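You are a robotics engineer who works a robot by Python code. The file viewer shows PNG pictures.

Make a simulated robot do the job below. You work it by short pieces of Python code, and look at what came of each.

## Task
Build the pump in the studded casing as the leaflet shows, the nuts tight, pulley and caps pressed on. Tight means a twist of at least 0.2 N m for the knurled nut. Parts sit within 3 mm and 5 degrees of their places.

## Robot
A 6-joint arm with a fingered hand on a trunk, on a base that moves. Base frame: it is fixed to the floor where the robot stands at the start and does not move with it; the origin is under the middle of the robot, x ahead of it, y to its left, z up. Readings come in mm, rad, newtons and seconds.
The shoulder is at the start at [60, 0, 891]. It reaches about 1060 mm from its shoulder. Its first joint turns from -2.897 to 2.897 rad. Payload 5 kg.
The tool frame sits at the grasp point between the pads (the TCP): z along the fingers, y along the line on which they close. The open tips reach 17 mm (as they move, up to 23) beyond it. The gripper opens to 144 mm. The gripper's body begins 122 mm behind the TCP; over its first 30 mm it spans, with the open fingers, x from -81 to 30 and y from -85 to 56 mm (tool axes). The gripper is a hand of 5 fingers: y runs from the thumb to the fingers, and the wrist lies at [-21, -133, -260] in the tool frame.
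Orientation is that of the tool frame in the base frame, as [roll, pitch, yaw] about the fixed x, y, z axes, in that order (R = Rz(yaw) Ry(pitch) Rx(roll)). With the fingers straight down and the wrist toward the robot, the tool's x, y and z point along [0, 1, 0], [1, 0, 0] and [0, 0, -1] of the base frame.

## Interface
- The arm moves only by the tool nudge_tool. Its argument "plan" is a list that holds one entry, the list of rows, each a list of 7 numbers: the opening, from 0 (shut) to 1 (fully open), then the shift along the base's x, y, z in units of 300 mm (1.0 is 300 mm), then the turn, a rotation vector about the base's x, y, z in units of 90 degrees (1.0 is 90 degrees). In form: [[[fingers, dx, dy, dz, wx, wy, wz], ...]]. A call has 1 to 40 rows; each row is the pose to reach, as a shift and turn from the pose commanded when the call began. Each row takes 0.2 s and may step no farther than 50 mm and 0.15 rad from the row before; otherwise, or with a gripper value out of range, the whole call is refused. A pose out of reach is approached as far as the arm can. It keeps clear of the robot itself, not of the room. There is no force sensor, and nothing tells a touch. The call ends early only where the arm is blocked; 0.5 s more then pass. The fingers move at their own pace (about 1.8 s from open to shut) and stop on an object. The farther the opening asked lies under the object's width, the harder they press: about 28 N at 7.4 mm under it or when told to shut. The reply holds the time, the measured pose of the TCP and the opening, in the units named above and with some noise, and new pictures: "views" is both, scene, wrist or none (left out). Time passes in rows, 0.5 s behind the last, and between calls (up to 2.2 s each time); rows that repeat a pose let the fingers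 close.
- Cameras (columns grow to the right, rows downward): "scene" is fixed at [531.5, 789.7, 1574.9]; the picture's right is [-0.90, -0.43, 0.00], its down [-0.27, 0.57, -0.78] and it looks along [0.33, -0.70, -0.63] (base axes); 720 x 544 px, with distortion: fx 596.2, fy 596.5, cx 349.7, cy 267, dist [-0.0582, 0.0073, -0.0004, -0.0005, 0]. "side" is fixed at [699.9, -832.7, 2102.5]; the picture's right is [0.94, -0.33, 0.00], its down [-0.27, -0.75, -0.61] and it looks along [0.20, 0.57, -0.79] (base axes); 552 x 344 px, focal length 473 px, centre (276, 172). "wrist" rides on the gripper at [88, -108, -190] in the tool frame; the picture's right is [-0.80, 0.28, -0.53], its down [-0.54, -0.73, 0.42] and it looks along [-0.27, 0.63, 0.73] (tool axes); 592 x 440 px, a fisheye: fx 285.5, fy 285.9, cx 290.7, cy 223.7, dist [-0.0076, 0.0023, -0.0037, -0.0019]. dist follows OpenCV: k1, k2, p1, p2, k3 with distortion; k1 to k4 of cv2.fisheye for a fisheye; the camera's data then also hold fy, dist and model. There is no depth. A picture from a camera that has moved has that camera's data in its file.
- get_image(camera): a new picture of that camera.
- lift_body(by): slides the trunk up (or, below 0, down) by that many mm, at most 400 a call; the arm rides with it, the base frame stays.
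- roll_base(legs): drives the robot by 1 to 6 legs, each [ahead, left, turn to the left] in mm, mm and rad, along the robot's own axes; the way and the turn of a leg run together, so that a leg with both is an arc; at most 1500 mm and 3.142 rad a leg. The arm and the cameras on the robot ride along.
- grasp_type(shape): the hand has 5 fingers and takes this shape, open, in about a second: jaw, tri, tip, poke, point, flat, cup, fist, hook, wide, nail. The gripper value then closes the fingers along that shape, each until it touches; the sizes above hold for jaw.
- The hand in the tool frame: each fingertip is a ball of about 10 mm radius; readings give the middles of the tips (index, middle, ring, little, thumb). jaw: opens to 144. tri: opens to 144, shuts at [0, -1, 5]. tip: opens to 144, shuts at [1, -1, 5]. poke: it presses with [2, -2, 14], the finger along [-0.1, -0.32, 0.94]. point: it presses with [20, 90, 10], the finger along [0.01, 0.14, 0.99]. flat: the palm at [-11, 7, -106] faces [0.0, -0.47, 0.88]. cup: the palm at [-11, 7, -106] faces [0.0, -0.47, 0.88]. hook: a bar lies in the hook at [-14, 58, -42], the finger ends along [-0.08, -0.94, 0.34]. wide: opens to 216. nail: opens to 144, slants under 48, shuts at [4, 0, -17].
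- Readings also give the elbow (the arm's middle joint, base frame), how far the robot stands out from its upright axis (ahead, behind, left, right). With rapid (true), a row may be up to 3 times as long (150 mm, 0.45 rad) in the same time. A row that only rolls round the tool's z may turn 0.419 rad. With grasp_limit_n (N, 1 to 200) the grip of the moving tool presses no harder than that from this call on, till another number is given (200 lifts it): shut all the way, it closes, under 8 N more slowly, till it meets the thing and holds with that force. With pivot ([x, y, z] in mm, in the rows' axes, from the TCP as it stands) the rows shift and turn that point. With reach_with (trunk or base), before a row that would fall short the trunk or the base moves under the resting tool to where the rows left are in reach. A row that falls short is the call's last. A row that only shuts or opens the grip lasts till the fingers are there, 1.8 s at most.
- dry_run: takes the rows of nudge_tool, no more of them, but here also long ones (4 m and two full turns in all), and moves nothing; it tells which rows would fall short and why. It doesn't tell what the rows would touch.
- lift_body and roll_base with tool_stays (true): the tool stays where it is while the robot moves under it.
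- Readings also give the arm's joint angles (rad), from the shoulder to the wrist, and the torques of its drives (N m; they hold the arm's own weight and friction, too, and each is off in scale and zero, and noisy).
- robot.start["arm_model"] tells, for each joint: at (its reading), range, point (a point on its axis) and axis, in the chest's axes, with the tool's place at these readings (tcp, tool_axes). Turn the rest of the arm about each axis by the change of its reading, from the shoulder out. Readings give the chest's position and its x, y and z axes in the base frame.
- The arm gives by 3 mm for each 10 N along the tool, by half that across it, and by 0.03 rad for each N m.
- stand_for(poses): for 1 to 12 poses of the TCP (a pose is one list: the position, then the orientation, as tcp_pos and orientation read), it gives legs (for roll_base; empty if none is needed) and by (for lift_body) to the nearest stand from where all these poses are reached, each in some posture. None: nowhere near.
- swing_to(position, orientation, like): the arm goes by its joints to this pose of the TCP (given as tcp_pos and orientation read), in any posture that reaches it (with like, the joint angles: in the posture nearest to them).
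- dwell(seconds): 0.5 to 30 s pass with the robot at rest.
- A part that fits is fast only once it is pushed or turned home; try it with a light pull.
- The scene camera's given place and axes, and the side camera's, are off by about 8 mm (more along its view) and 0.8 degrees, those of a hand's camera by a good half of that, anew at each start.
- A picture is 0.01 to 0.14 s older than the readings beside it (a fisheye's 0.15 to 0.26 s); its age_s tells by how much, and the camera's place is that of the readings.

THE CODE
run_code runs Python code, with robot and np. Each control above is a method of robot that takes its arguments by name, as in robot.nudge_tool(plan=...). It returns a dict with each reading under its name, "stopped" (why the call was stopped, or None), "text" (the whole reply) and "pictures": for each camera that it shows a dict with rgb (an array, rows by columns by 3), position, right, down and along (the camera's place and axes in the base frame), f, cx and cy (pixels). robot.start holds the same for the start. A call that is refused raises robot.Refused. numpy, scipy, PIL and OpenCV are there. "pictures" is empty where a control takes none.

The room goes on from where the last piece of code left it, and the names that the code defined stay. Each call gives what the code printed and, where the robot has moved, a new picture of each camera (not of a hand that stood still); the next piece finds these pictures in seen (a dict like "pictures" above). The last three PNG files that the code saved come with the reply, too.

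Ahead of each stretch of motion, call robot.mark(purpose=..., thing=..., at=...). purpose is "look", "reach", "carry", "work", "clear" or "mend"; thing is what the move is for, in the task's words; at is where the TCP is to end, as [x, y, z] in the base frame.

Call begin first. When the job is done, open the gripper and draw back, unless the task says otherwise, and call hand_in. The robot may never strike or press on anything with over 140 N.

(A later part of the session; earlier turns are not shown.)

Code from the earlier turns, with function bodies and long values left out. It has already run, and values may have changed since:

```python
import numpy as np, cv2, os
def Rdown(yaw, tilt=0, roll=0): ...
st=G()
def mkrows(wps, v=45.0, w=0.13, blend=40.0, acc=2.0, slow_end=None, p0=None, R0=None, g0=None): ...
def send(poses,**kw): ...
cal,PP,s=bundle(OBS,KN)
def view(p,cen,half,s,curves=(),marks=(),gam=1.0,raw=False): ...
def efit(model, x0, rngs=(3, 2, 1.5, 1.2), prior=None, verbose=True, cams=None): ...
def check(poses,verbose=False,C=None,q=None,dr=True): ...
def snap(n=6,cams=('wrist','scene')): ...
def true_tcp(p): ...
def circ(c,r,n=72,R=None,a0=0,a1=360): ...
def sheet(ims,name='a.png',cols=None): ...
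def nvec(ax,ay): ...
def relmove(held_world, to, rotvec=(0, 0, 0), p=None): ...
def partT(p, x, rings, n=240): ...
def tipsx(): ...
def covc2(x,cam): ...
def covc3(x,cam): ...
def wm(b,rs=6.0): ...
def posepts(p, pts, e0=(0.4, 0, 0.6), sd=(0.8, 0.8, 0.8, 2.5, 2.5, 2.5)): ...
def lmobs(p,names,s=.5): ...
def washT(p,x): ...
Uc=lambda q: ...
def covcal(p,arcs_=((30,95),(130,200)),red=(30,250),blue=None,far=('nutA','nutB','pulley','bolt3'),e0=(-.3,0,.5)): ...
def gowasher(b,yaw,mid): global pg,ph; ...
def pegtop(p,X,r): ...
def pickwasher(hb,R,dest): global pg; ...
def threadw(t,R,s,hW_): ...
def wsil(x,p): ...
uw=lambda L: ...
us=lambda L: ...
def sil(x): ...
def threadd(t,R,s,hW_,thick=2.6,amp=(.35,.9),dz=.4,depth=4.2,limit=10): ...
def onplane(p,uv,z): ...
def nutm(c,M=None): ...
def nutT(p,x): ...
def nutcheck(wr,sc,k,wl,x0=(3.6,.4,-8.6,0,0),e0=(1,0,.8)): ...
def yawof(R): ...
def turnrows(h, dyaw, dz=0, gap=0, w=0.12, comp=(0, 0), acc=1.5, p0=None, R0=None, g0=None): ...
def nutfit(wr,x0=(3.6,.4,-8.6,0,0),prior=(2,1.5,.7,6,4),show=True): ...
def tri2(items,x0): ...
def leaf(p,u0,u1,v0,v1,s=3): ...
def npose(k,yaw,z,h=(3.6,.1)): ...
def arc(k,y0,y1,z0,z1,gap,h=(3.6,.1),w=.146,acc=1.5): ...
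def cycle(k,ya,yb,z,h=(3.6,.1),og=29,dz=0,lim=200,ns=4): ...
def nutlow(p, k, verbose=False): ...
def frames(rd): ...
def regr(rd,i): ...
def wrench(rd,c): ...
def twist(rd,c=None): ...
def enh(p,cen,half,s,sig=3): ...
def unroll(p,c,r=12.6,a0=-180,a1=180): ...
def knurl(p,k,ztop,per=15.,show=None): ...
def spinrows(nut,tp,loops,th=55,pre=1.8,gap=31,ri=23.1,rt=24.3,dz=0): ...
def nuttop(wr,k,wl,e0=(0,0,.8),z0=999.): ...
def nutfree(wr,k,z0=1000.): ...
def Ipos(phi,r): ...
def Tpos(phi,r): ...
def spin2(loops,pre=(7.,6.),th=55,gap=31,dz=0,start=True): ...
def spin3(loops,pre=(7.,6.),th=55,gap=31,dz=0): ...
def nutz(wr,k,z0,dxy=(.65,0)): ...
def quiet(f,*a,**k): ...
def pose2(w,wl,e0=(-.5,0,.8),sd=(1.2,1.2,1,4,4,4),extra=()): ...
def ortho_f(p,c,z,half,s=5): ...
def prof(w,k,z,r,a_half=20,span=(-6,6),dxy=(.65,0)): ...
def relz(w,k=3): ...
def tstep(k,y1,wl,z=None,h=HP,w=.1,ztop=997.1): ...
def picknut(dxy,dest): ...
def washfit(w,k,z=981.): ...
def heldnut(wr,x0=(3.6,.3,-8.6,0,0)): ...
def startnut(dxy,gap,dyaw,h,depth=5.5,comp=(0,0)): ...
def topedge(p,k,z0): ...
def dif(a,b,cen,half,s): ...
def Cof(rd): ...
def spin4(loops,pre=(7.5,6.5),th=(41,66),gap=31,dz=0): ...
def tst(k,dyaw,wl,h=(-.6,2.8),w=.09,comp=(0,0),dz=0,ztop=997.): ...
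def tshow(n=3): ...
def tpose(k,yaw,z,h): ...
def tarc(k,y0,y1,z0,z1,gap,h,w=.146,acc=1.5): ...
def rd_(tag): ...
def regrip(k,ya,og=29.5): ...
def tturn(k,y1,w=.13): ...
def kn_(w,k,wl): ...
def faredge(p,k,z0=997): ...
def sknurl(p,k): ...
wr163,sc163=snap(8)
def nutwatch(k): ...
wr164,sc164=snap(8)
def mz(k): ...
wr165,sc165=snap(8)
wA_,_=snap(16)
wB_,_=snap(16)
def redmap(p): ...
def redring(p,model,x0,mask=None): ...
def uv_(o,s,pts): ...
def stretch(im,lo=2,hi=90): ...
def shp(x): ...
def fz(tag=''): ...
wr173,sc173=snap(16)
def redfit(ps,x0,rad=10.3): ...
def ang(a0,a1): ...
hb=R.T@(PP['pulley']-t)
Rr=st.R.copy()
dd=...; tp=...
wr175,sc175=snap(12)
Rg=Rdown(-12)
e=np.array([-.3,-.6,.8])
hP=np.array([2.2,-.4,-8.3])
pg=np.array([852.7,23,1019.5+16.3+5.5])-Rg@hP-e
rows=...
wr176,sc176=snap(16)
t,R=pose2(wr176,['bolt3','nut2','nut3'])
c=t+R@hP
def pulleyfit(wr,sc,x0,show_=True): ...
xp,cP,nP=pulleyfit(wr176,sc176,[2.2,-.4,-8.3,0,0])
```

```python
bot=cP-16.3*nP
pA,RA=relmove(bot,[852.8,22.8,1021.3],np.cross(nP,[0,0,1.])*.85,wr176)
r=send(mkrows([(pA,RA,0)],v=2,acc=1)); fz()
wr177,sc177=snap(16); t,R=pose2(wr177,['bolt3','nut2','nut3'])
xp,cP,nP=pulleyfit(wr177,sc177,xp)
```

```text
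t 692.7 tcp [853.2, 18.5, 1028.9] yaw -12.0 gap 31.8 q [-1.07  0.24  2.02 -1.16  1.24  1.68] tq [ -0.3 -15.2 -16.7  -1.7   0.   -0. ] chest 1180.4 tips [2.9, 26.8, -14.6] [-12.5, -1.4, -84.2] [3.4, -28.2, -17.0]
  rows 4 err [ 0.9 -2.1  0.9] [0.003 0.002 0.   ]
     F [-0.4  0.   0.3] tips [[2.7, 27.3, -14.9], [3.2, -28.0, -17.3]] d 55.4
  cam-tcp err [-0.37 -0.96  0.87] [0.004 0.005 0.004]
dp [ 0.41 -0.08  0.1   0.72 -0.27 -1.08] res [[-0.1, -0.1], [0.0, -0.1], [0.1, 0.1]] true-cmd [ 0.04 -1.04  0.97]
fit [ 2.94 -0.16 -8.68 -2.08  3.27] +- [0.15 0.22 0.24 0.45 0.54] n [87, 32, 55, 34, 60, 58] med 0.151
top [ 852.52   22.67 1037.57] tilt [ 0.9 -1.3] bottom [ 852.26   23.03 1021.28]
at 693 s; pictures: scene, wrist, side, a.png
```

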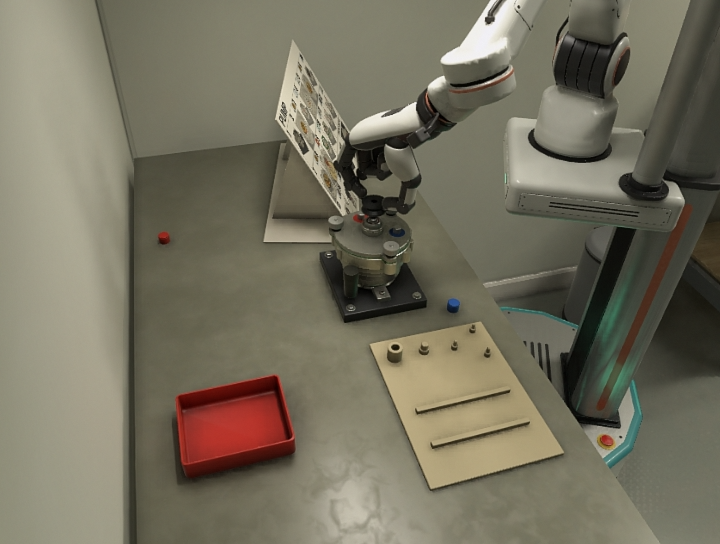

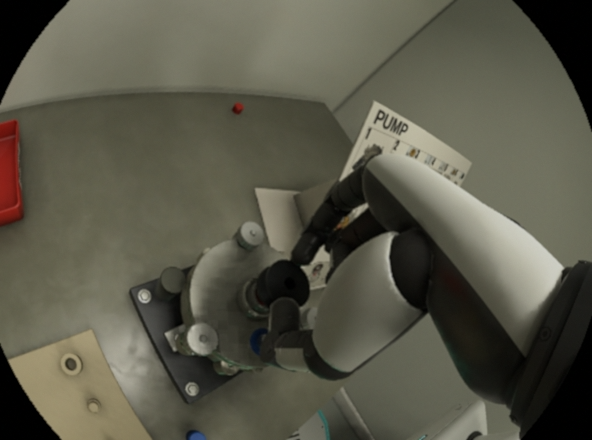

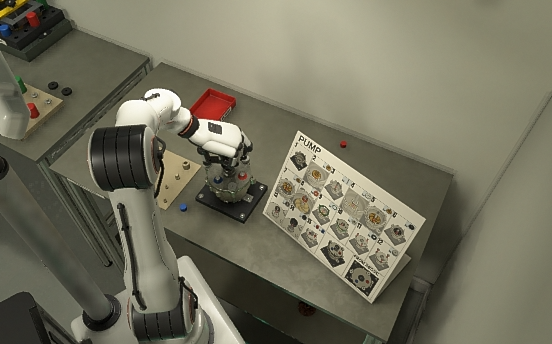

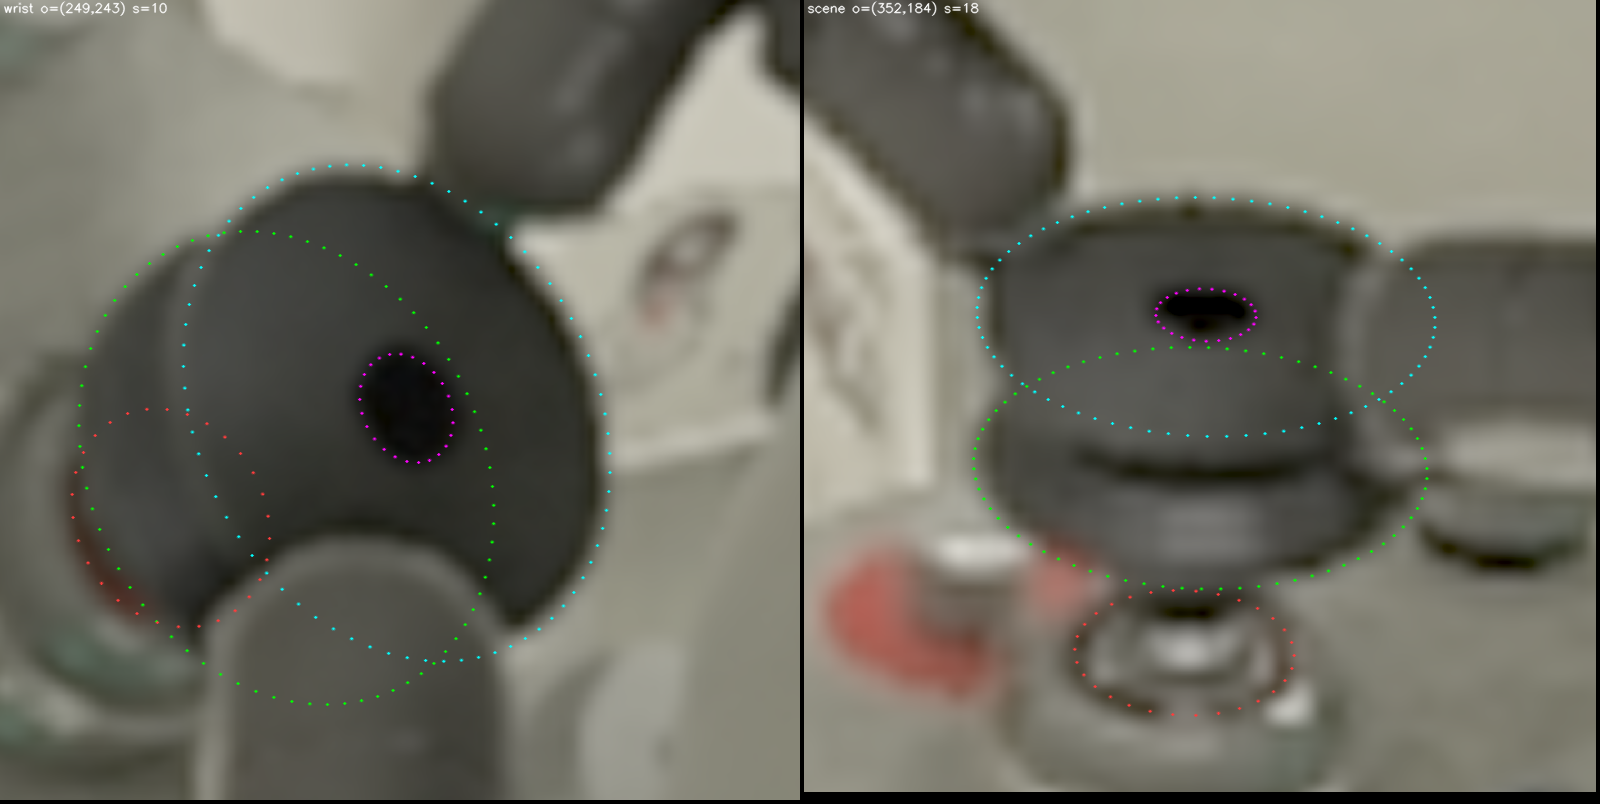

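```python
pA=st.p+[.5,-.25,-1.2]; Rr=st.R.copy()
ps=[(st.p+[.4,-.2,-.5],Rr,0),(pA,Rr,0)]+turnrows((3.2,-.5),-8,dz=-5.5,w=.035,acc=1,p0=pA,R0=Rr)
robot.mark(purpose="work",thing="pulley",at=[float(v) for v in ps[-1][0]])
r=send(ps); fz()
wr178,sc178=snap(16); t,R=pose2(wr178,['bolt3','nut2','nut3'])
xp,cP,nP=pulleyfit(wr178,sc178,xp)
```

```text
t 694.4 tcp [853.4, 19.9, 1021.9] yaw -19.9 gap 31.8 q [-1.08  0.3   1.95 -1.14  1.34  1.72] tq [ -0.9 -15.7 -16.7  -1.7   0.2   0.1] chest 1180.4 tips [2.9, 26.8, -14.6] [-12.5, -1.4, -84.2] [3.4, -28.2, -17.0]
  rows 7 err [ 1.  -0.5  0.6] [-0.001  0.006  0.001]
     F [-0.5  0.4  0.3] tips [[2.8, 27.9, -15.6], [2.8, -27.5, -17.0]] d 55.4
  cam-tcp err [ 0.34 -0.66  1.83] [0.    0.004 0.003]
dp [ 0.55 -0.38 -0.61  1.56  0.13  0.83] res [[-0.1, -0.1], [0.3, -0.1], [-0.1, 0.1]] true-cmd [ 0.89 -1.03  1.22]
fit [ 2.78  0.24 -7.95 -1.34  3.04] +- [0.16 0.2  0.25 0.43 0.5 ] n [86, 35, 57, 33, 60, 66] med 0.133
top [ 854.19   22.14 1030.4 ] tilt [ 0.7 -0.4] bottom [ 853.98   22.27 1014.1 ]
at 694 s; pictures: scene, wrist, side, a.png
```

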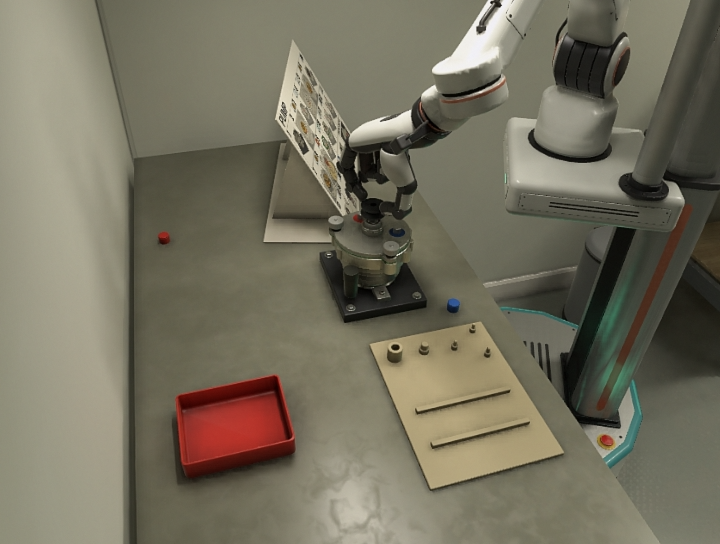

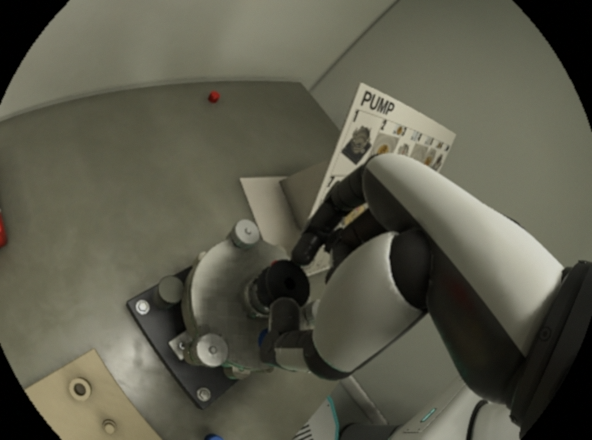

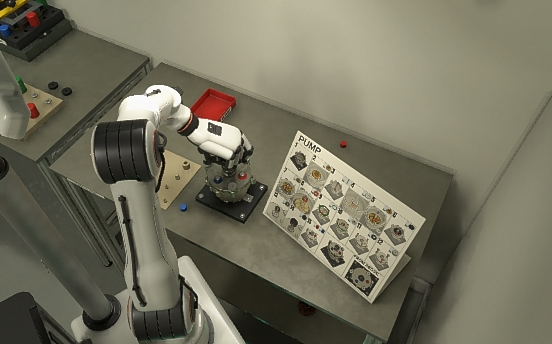

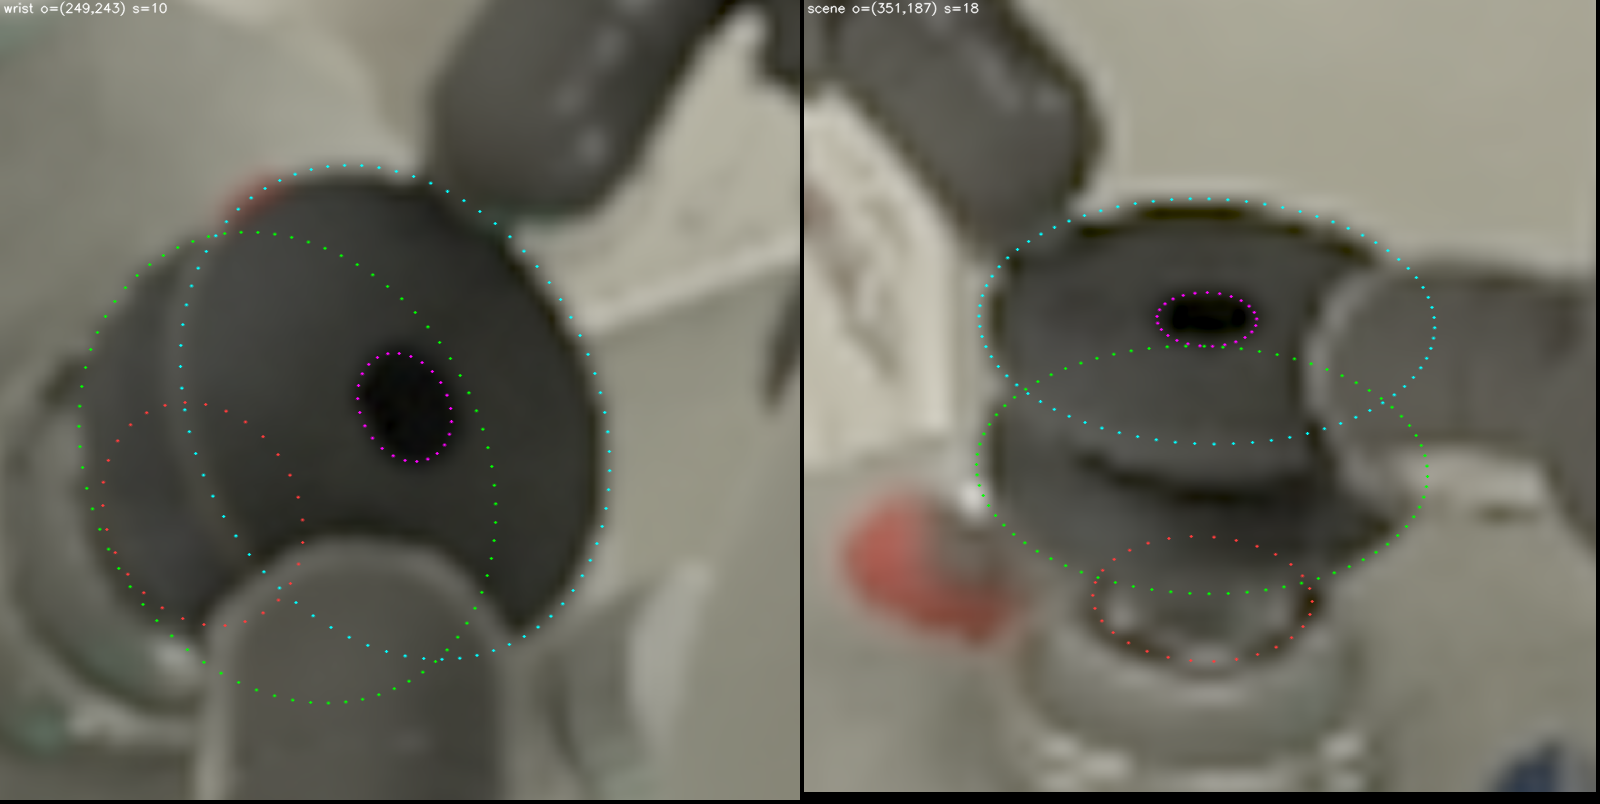

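```python
r=send(mkrows([(st.p+[-.6,.3,-6.5],st.R,0)],v=2.2,acc=1)); fz()
wr179,sc179=snap(16); t,R=pose2(wr179,['bolt3','nut2','nut3'])
xp,cP,nP=pulleyfit(wr179,sc179,xp)
```

```text
t 695.5 tcp [852.1, 20.9, 1014.1] yaw -20.0 gap 31.8 q [-1.08  0.31  1.96 -1.14  1.33  1.74] tq [ -0.6 -16.5 -16.4  -1.8   0.3   0. ] chest 1180.4 tips [2.9, 26.8, -14.6] [-12.5, -1.4, -84.2] [3.4, -28.2, -17.0]
  rows 4 err [ 0.3  0.2 -0.7] [-0.     0.003 -0.   ]
     F [-0.5 -0.1  1.5] tips [[2.4, 27.6, -15.1], [2.7, -26.8, -17.4]] d 54.4
  cam-tcp err [-0.69  0.92 -0.35] [-0.     0.005  0.002]
dp [ 1.66 -2.79  0.62  0.59 -0.46 -0.69] res [[-0.0, -0.1], [0.2, -0.1], [-0.1, 0.2]] true-cmd [ 0.97 -1.88  0.27]
fit [ 2.3   0.65 -6.62 -0.65  1.13] +- [0.22 0.3  0.36 0.55 0.65] n [84, 31, 52, 32, 60, 68] med 0.168
top [ 853.94   20.97 1021.65] tilt [-0.8  0.9] bottom [ 854.16   20.7  1005.35]
at 696 s; pictures: scene, wrist, side, a.png
```

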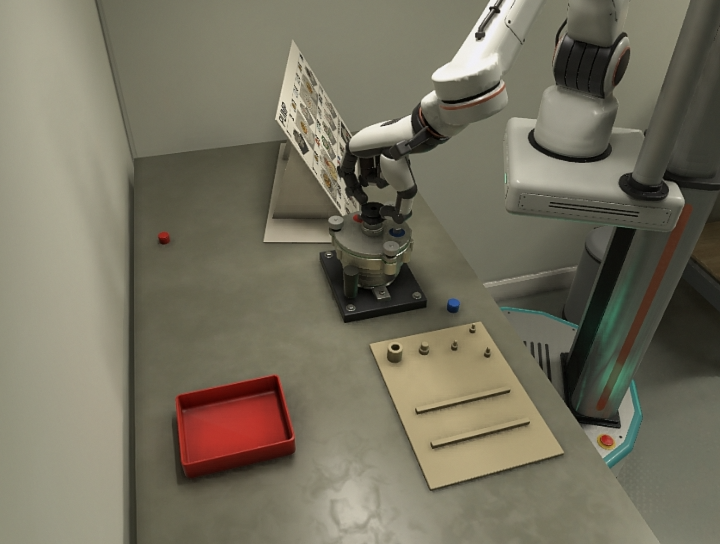

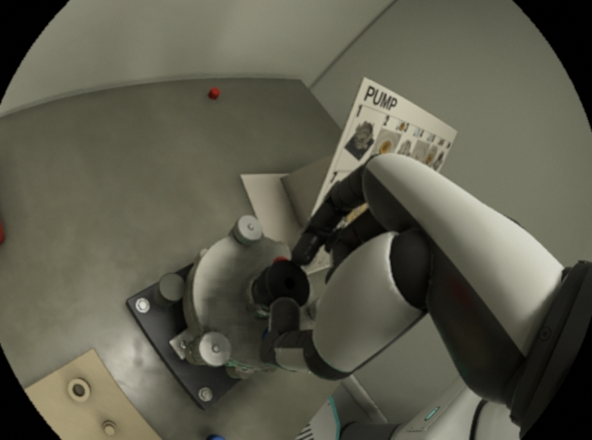

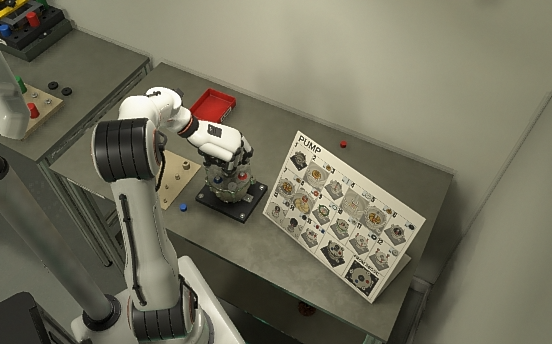

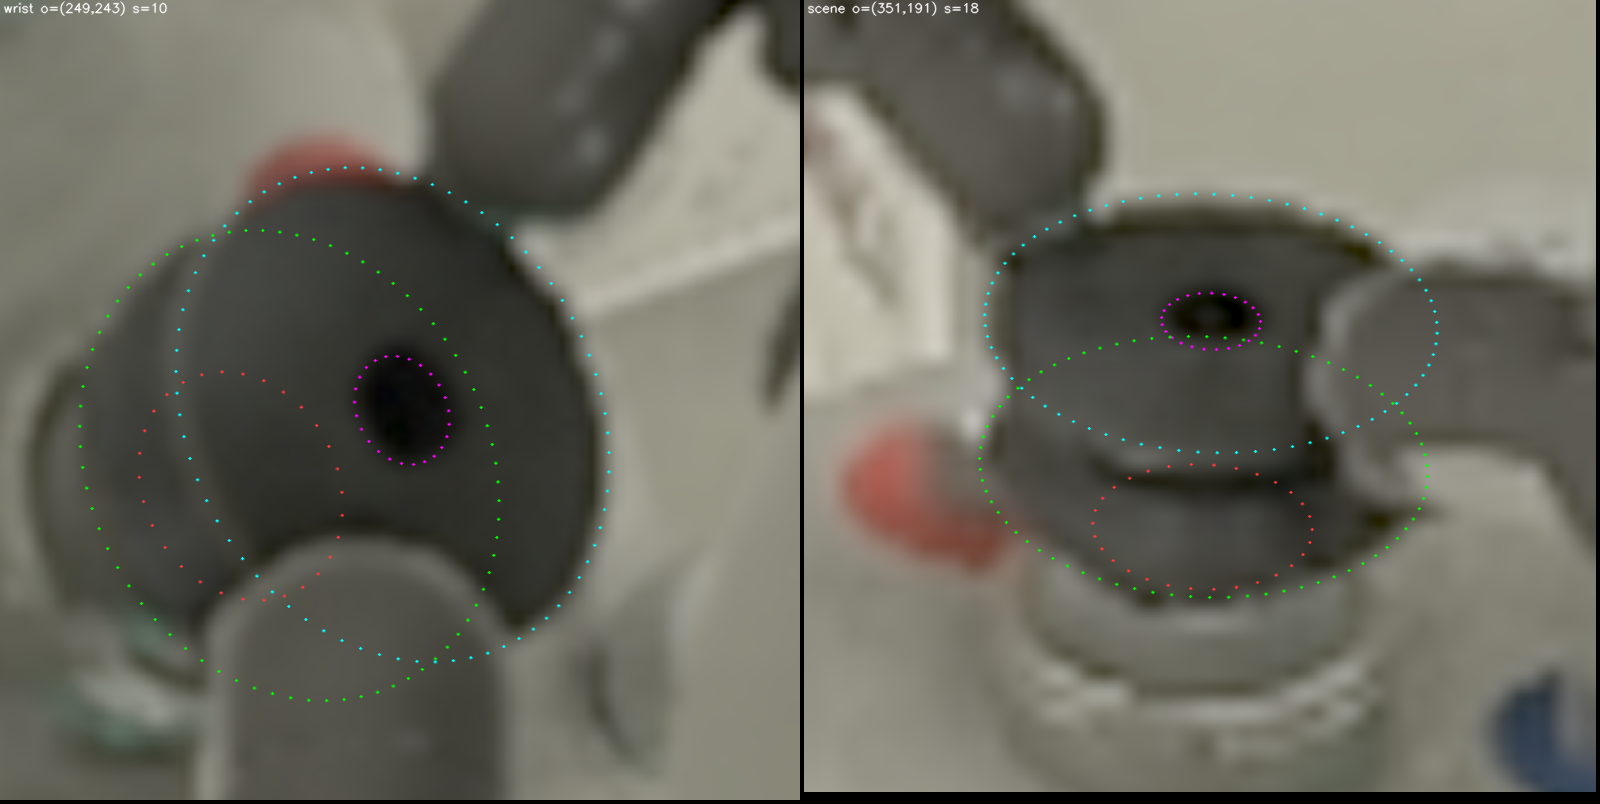

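```python
r=send(mkrows([(st.p+[-.2,.3,-3.5],st.R,0)],v=1.8,acc=1)); fz()
wr180,sc180=snap(16); 
for k in (1,2,3): PP['nut%d'%k][2]=996.6
t,R=pose2(wr180,['bolt3','nut2','nut3'])
xp,cP,nP=pulleyfit(wr180,sc180,[2.8,0,-8.2,-1.4,3])
def holez(sc):
    x=efit(lambda x:[dict(p=sc,P=circ(np.array([852.9+x[0]*.92,22.8+x[0]*.39,x[1]]),x[2],40),ming=1.)],[0,cP[2]+1,4.6],(2,1.5,1.2),prior=(3,5,.5)); return x
for s_ in (sc179,sc180): holez(s_)
```

```text
t 696.4 tcp [852.4, 20.4, 1012.4] yaw -20.0 gap 31.9 q [-1.08  0.32  1.96 -1.14  1.33  1.75] tq [ -1.  -15.2 -17.2  -1.4   0.1   0. ] chest 1180.4 tips [2.9, 26.8, -14.6] [-12.5, -1.4, -84.2] [3.4, -28.2, -17.0]
  rows 3 err [ 0.8 -0.6  1.1] [-0.     0.002 -0.   ]
     F [-1.   0.9 -0.7] tips [[3.1, 27.6, -15.6], [3.1, -27.8, -17.0]] d 55.4
  cam-tcp err [ 0.34 -0.38  1.21] [-0.     0.005  0.004]
dp [-0.21 -1.19 -0.59  0.07 -0.96 -1.89] res [[0.0, -0.2], [0.0, -0.1], [0.0, 0.3]] true-cmd [ 0.13 -1.57  0.62]
fit [ 2.99 -0.16 -8.21 -1.53  2.23] +- [0.19 0.28 0.29 0.38 0.53] n [84, 28, 43, 33, 48, 65] med 0.133
top [ 852.33   22.57 1020.04] tilt [-0.1 -0.2] bottom [ 852.35   22.63 1003.74]
fit [   1.08 1020.69    0.33] +- [0.21 0.11 0.13] n [37] med 0.065
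fit [   1.1  1022.25    0.76] +- [0.49 0.3  0.34] n [38] med 0.091
at 696 s; pictures: scene, wrist, side, a.png
```

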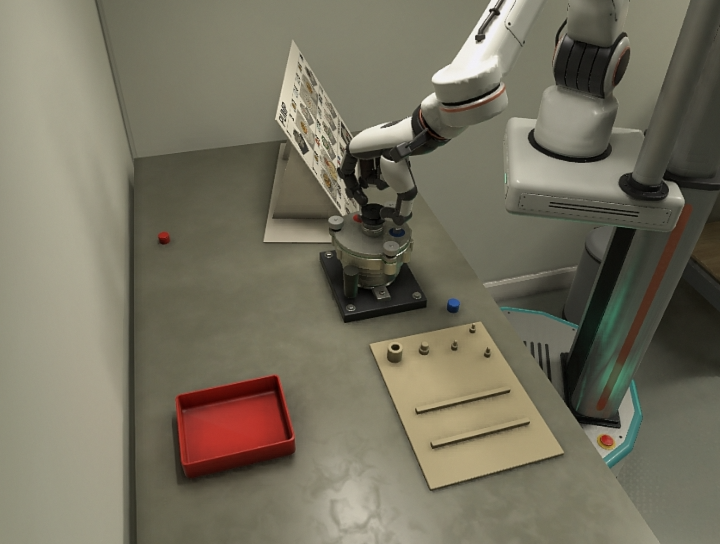

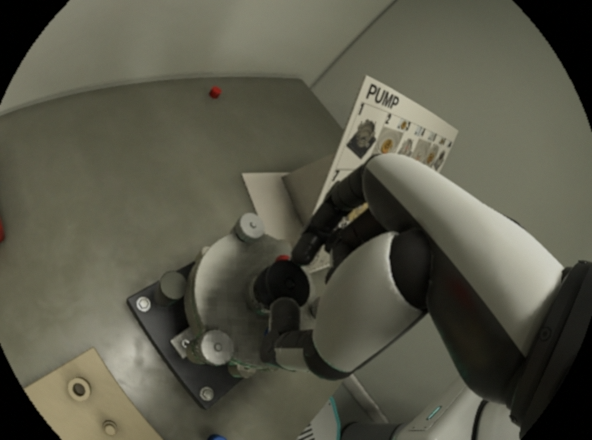

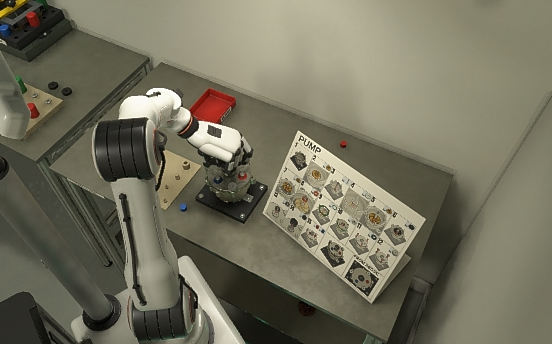

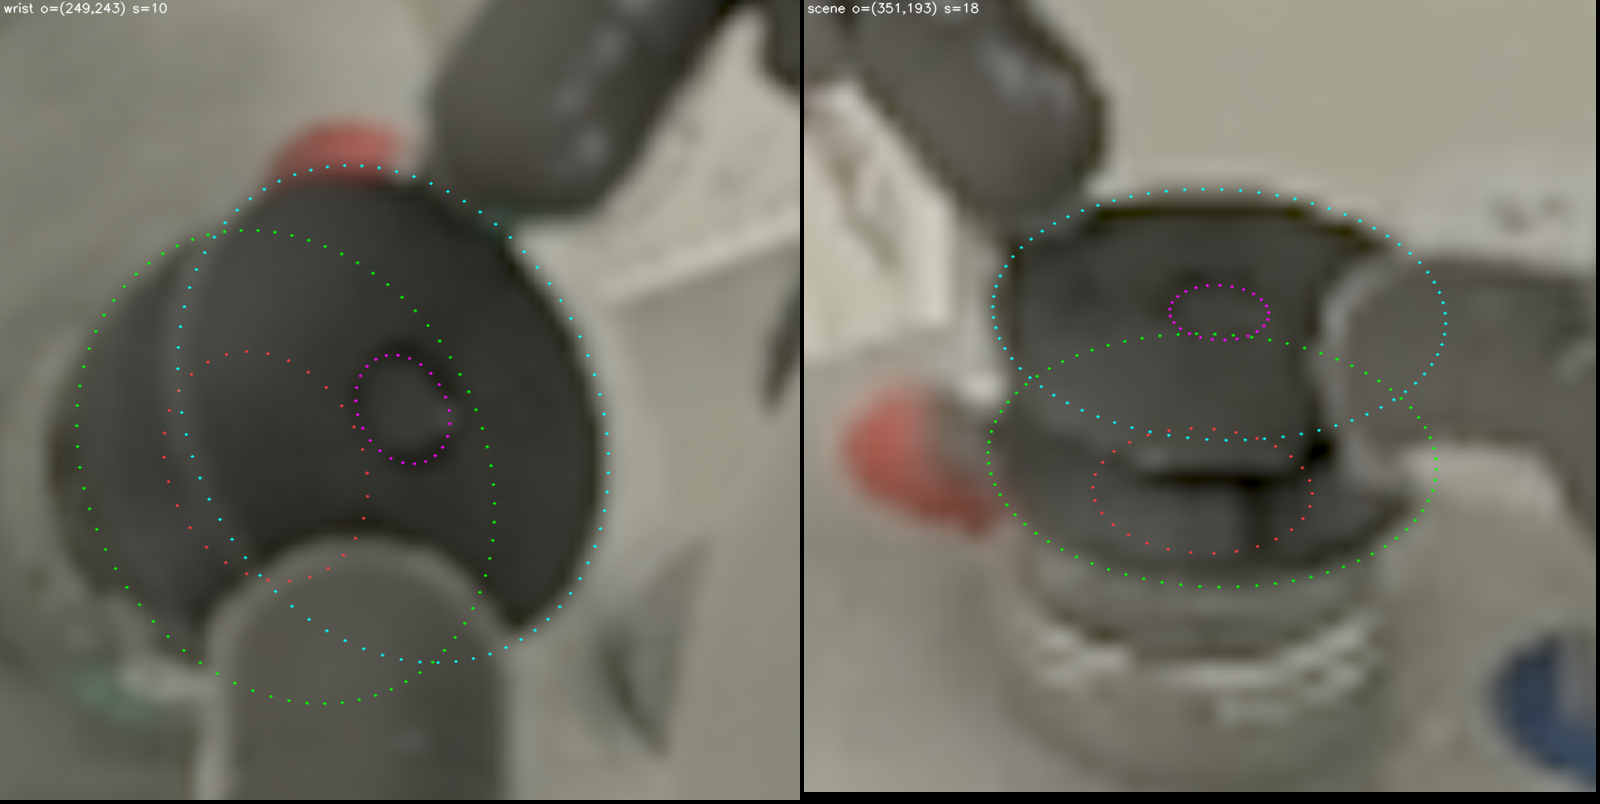

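```python
r=send(mkrows([(st.p+[0,0,-4],st.R,0)],v=1.6,acc=1)); fz()
wr181,sc181=snap(16); 
t,R=pose2(wr181,['bolt3','nut2','nut3'],sd=(1.2,1.2,3,4,4,4))
xp,cP,nP=pulleyfit(wr181,sc181,[2.8,0,-8.8,-1.4,3])
```

```text
t 697.6 tcp [852.4, 20.1, 1011.9] yaw -19.9 gap 32.4 q [-1.08  0.32  1.96 -1.14  1.32  1.76] tq [ -2.2 -13.8 -12.9  -0.6  -0.1  -0. ] chest 1180.5 tips [2.9, 27.0, -16.6] [-12.5, -1.4, -84.2] [3.4, -28.2, -17.0]
  rows 4 err [ 0.8 -0.9  4.6] [0.002 0.003 0.001]
     F [-3.2  1.1 -5.3] tips [[3.1, 27.6, -16.6], [3.1, -27.8, -17.0]] d 55.4
  cam-tcp err [ 1.15 -0.19  4.64] [0.003 0.002 0.002]
dp [-0.54 -0.68 -1.27  0.81 -0.5  -0.59] res [[-0.0, -0.1], [0.1, -0.0], [0.0, 0.1]] true-cmd [ 0.62 -0.86  3.37]
fit [ 3.44 -0.92 -9.91 -0.61  2.39] +- [0.29 0.4  0.45 0.64 0.78] n [87, 30, 47, 34, 56, 66] med 0.196
top [ 852.17   23.97 1020.47] tilt [0.2 0.3] bottom [ 852.11   23.87 1004.17]
at 698 s; pictures: scene, wrist, side, a.png
```

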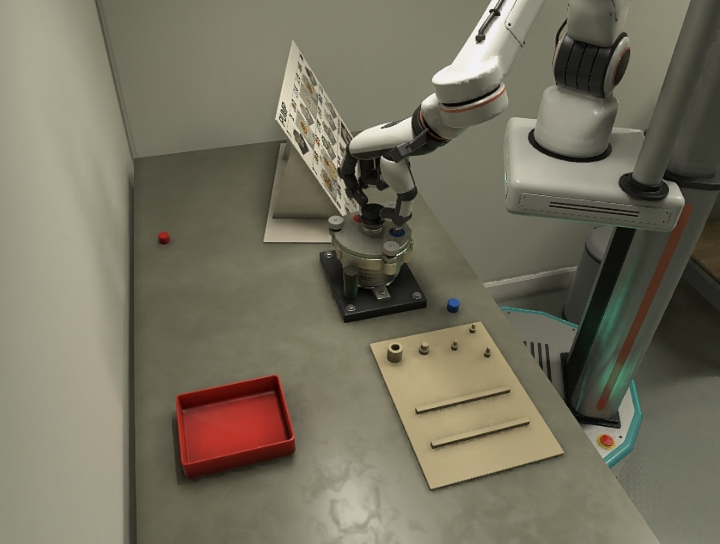

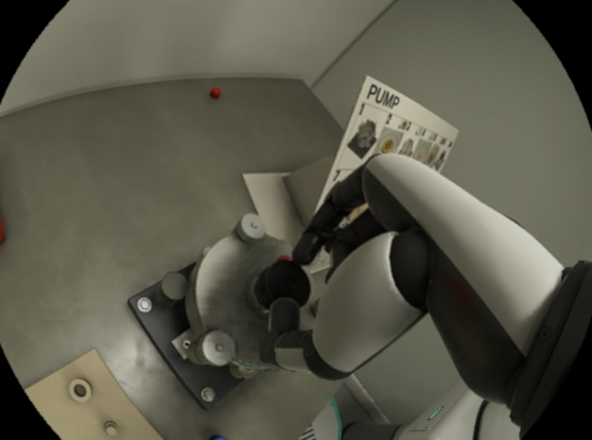

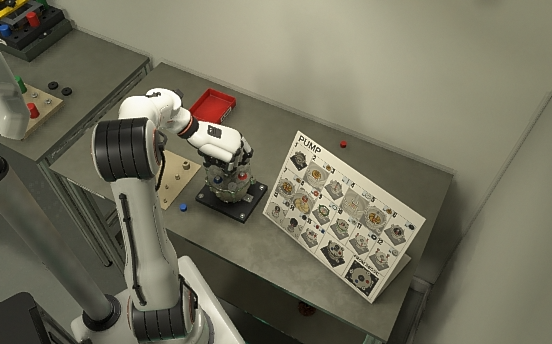

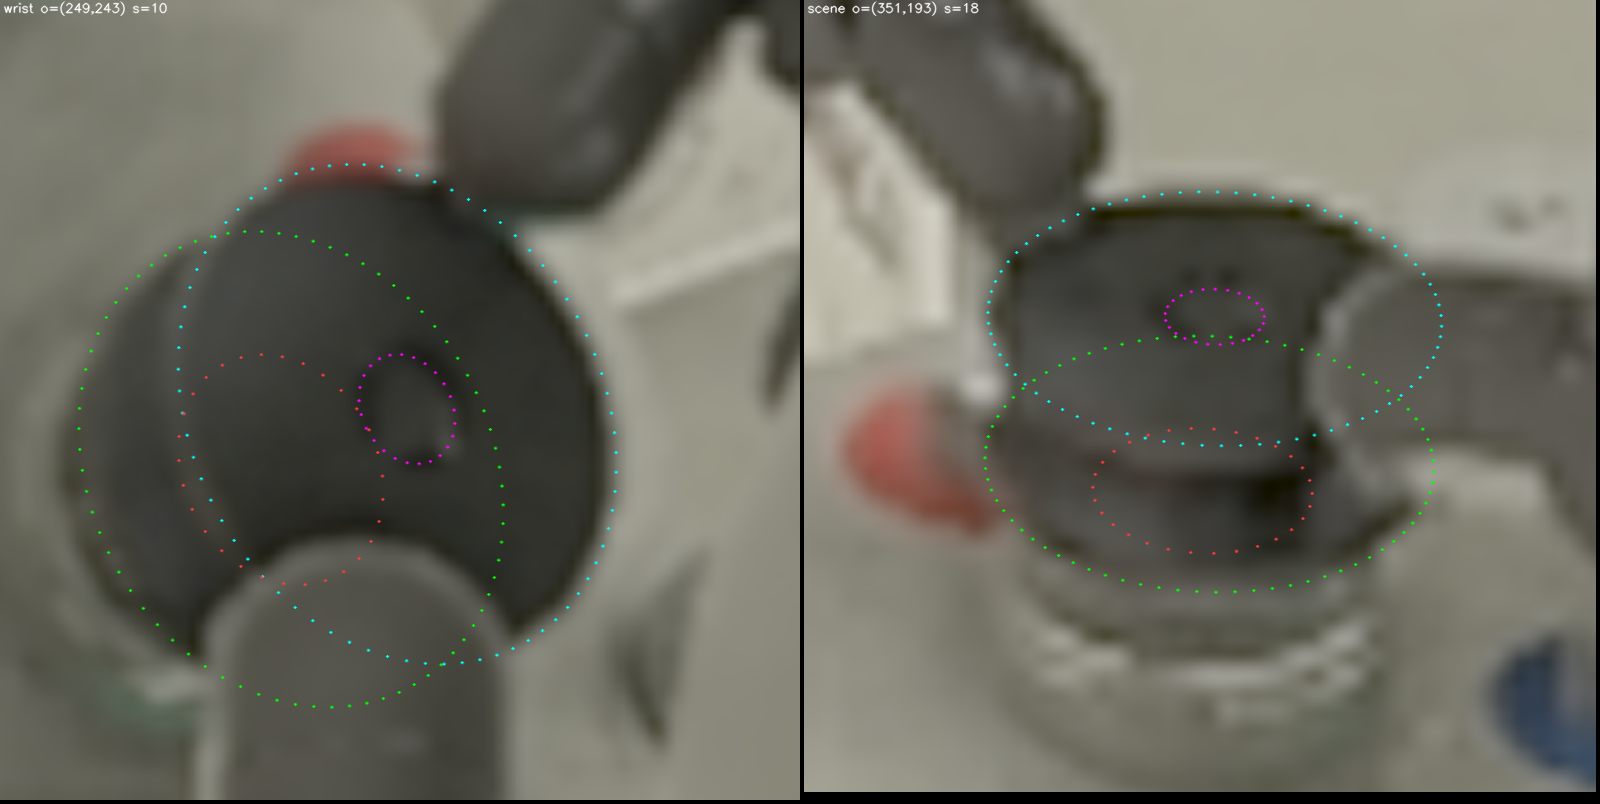

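```python
r=send(mkrows([(st.p+[0,0,-6],st.R,0)],v=2,acc=1)); fz()
wr182,sc182=snap(16); 
t,R=pose2(wr182,['bolt3','nut2','nut3'],e0=(0,-.8,6),sd=(1.5,1.5,5,6,6,6))
cv=[circ(np.array([852.7,23,1020.]),21,60),circ(np.array([852.7,23,1020.]),4.6,30)]
sheet([view(wr182,[852.7,23,1020.],40,10,curves=cv,gam=.5),view(sc182,[852.7,23,1010.],22,18,curves=cv,gam=.5),view(sc180,[852.7,23,1010.],22,18,curves=cv,gam=.5)],cols=2)
```

```text
t 698.7 tcp [852.6, 19.9, 1010.5] yaw -20.2 gap 33.7 q [-1.08  0.32  1.96 -1.14  1.32  1.76] tq [ -2.6 -10.  -10.1   0.4  -0.6  -0.2] chest 1181.4 tips [2.9, 27.0, -16.6] [-12.5, -1.4, -84.2] [3.5, -27.4, -17.5]
  rows 5 err [ 1.  -1.1  9.2] [ 0.006 -0.003 -0.004]
     F [ -3.4   2.2 -14. ] tips [[3.1, 27.6, -16.6], [3.1, -27.7, -18.0]] d 55.3
  cam-tcp err [0.96 0.53 9.9 ] [ 0.007 -0.001  0.001]
dp [ 0.1  -1.12 -1.23  1.13 -0.86 -0.52] res [[-0.0, -0.1], [0.1, -0.0], [-0.0, 0.0]] true-cmd [ 1.06 -0.59  8.67]
at 699 s; pictures: scene, wrist, side, a.png
```

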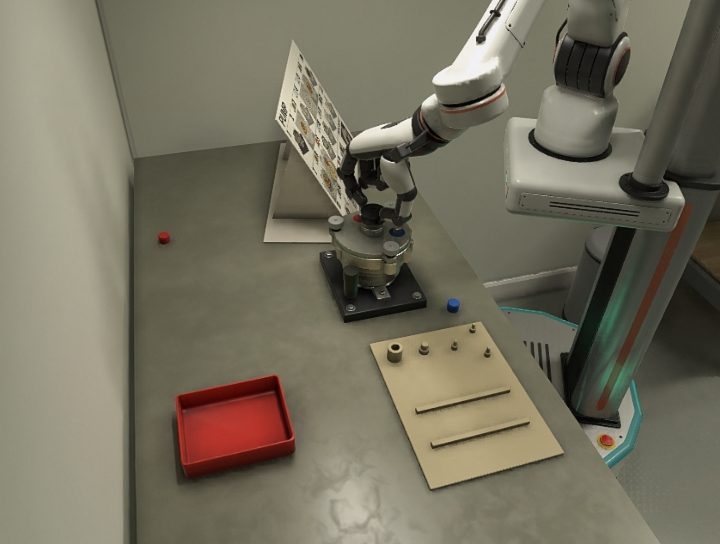

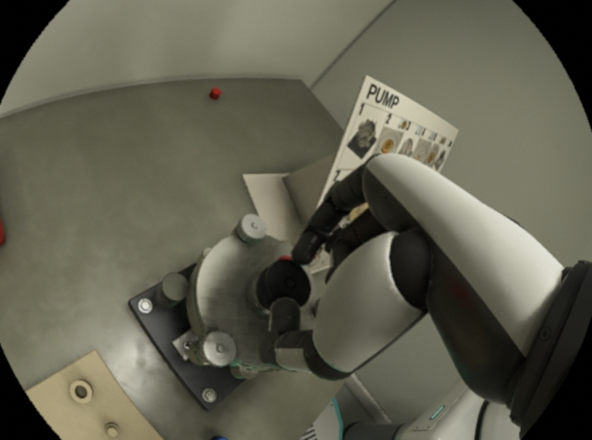

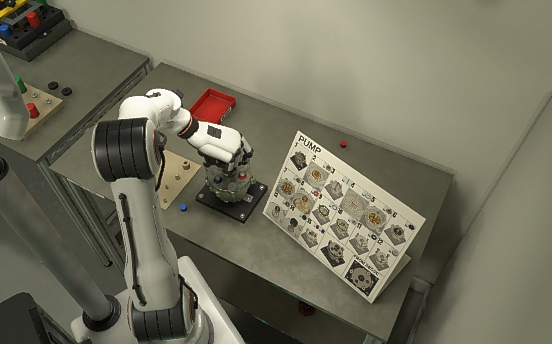

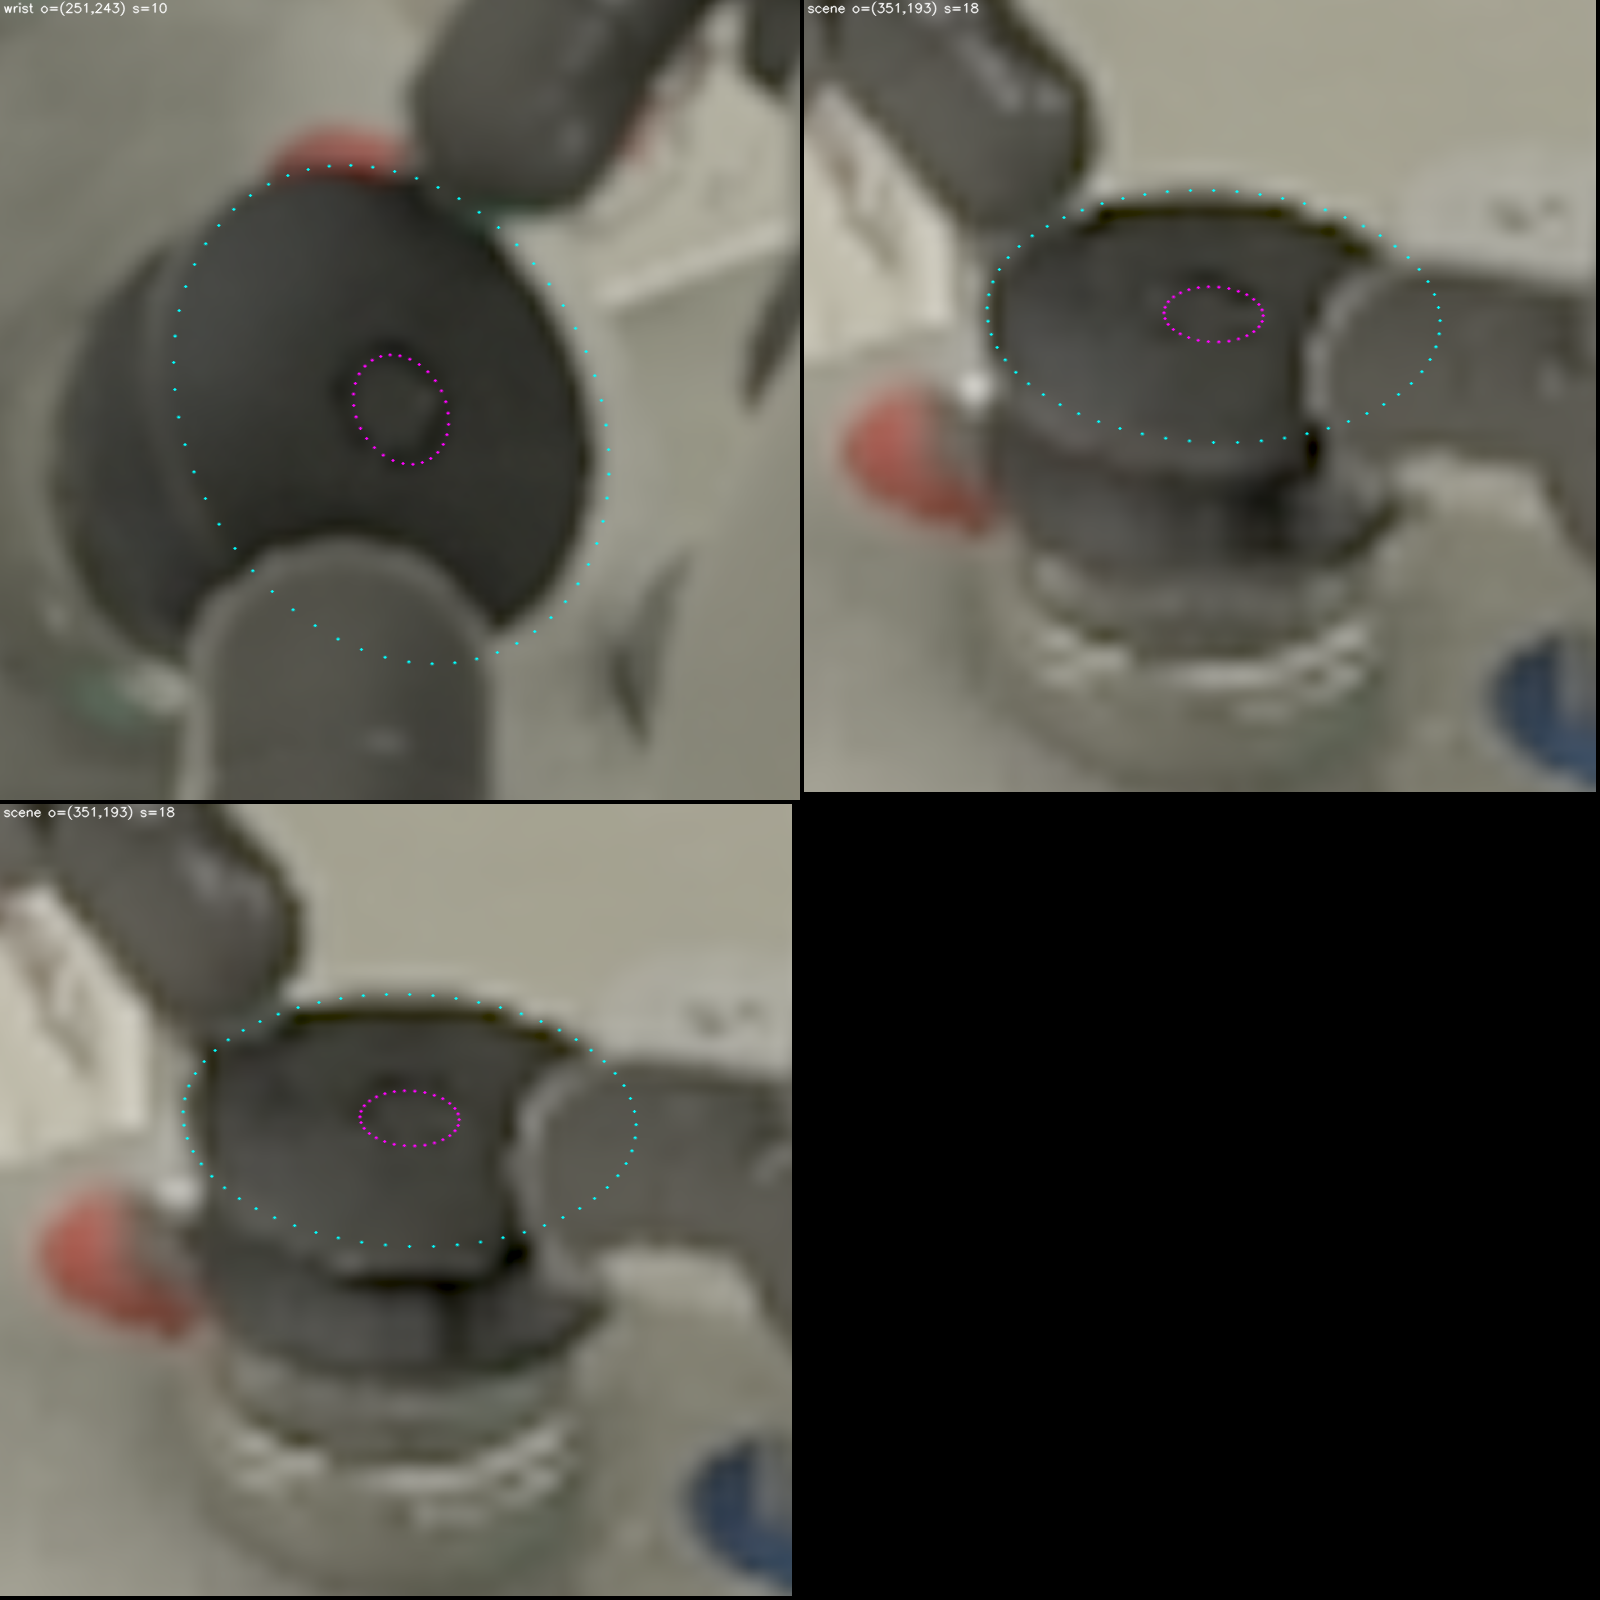

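```python
r=send(mkrows([(st.p+[0,0,-7],st.R,0)],v=2.4,acc=1)); fz()
wr183,sc183=snap(16); 
t,R=pose2(wr183,['bolt3','nut2','nut3'],e0=(1,-.8,14),sd=(1.5,1.5,5,6,6,6))
sheet([view(wr183,[852.7,23,1020.],40,10,curves=cv,gam=.5),view(sc183,[852.7,23,1010.],22,18,curves=cv,gam=.5)],cols=2)
```

```text
t 699.7 tcp [851.9, 21.9, 1010.2] yaw -20.3 gap 35.8 q [-1.08  0.33  1.96 -1.15  1.32  1.78] tq [-1.8 -6.3 -6.   1.2 -0.8 -0.4] chest 1181.5 tips [3.0, 26.9, -17.5] [-12.5, -1.4, -84.2] [2.1, -28.1, -19.0]
  rows 4 err [ 0.3  0.9 15.9] [ 0.007 -0.009 -0.005]
!! check time: 699.7
tcp_pos: [851.9, 21.9, 1010.2]
orientation: [3.093, 0.011, 1.216]
finger_gap: 35.8
shape: nail
fingertips: [[3.0, 26.9, -17.5], [-12.5, -1.4, -84.2], [-36.2, -5.6, -93.5], [-53.5, -7.3, -100.9], [2.1, -28.1, -19.0]]
joint angles: [-1.082, 0.33, 0.0, 1.957, -1.15, 1.319, 1.775]
joint torques: [-1.83, -6.34, -0.79, -5.98, 1.17, -0.83, -0.38]
elbow: [634.3, -273.4, 1499.7]
joints allow a turn about the tool's z of: [2.269, -1.222]
trunk travel left (down, up): [-590.0, 0.0]
robot x, y, heading: [543.7, -433.9, 0.265]
stands out: [494.0, 319.0, 531.0, 319.0]
chest position: [543.0, -436.1, 1181.5]
chest axes: [[0.9654, 0.2609, 0.0008], [-0.2609, 0.9654, -0.0004], [-0.0008, 0.0002, 1.0]]
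     F [ -2.7   1.7 -22.6] tips [[3.0, 27.7, -17.6], [2.2, -27.4, -18.9]] d 55.1
  cam-tcp err [ 1.19  1.09 16.22] [ 0.007 -0.009 -0.003]
dp [-0.07 -1.04 -1.51  4.3   2.05  1.63] res [[-0.2, 0.0], [0.1, -0.1], [-0.0, 0.1]] true-cmd [ 1.13  0.05 14.71]
at 700 s; pictures: scene, wrist, side, a.png
```

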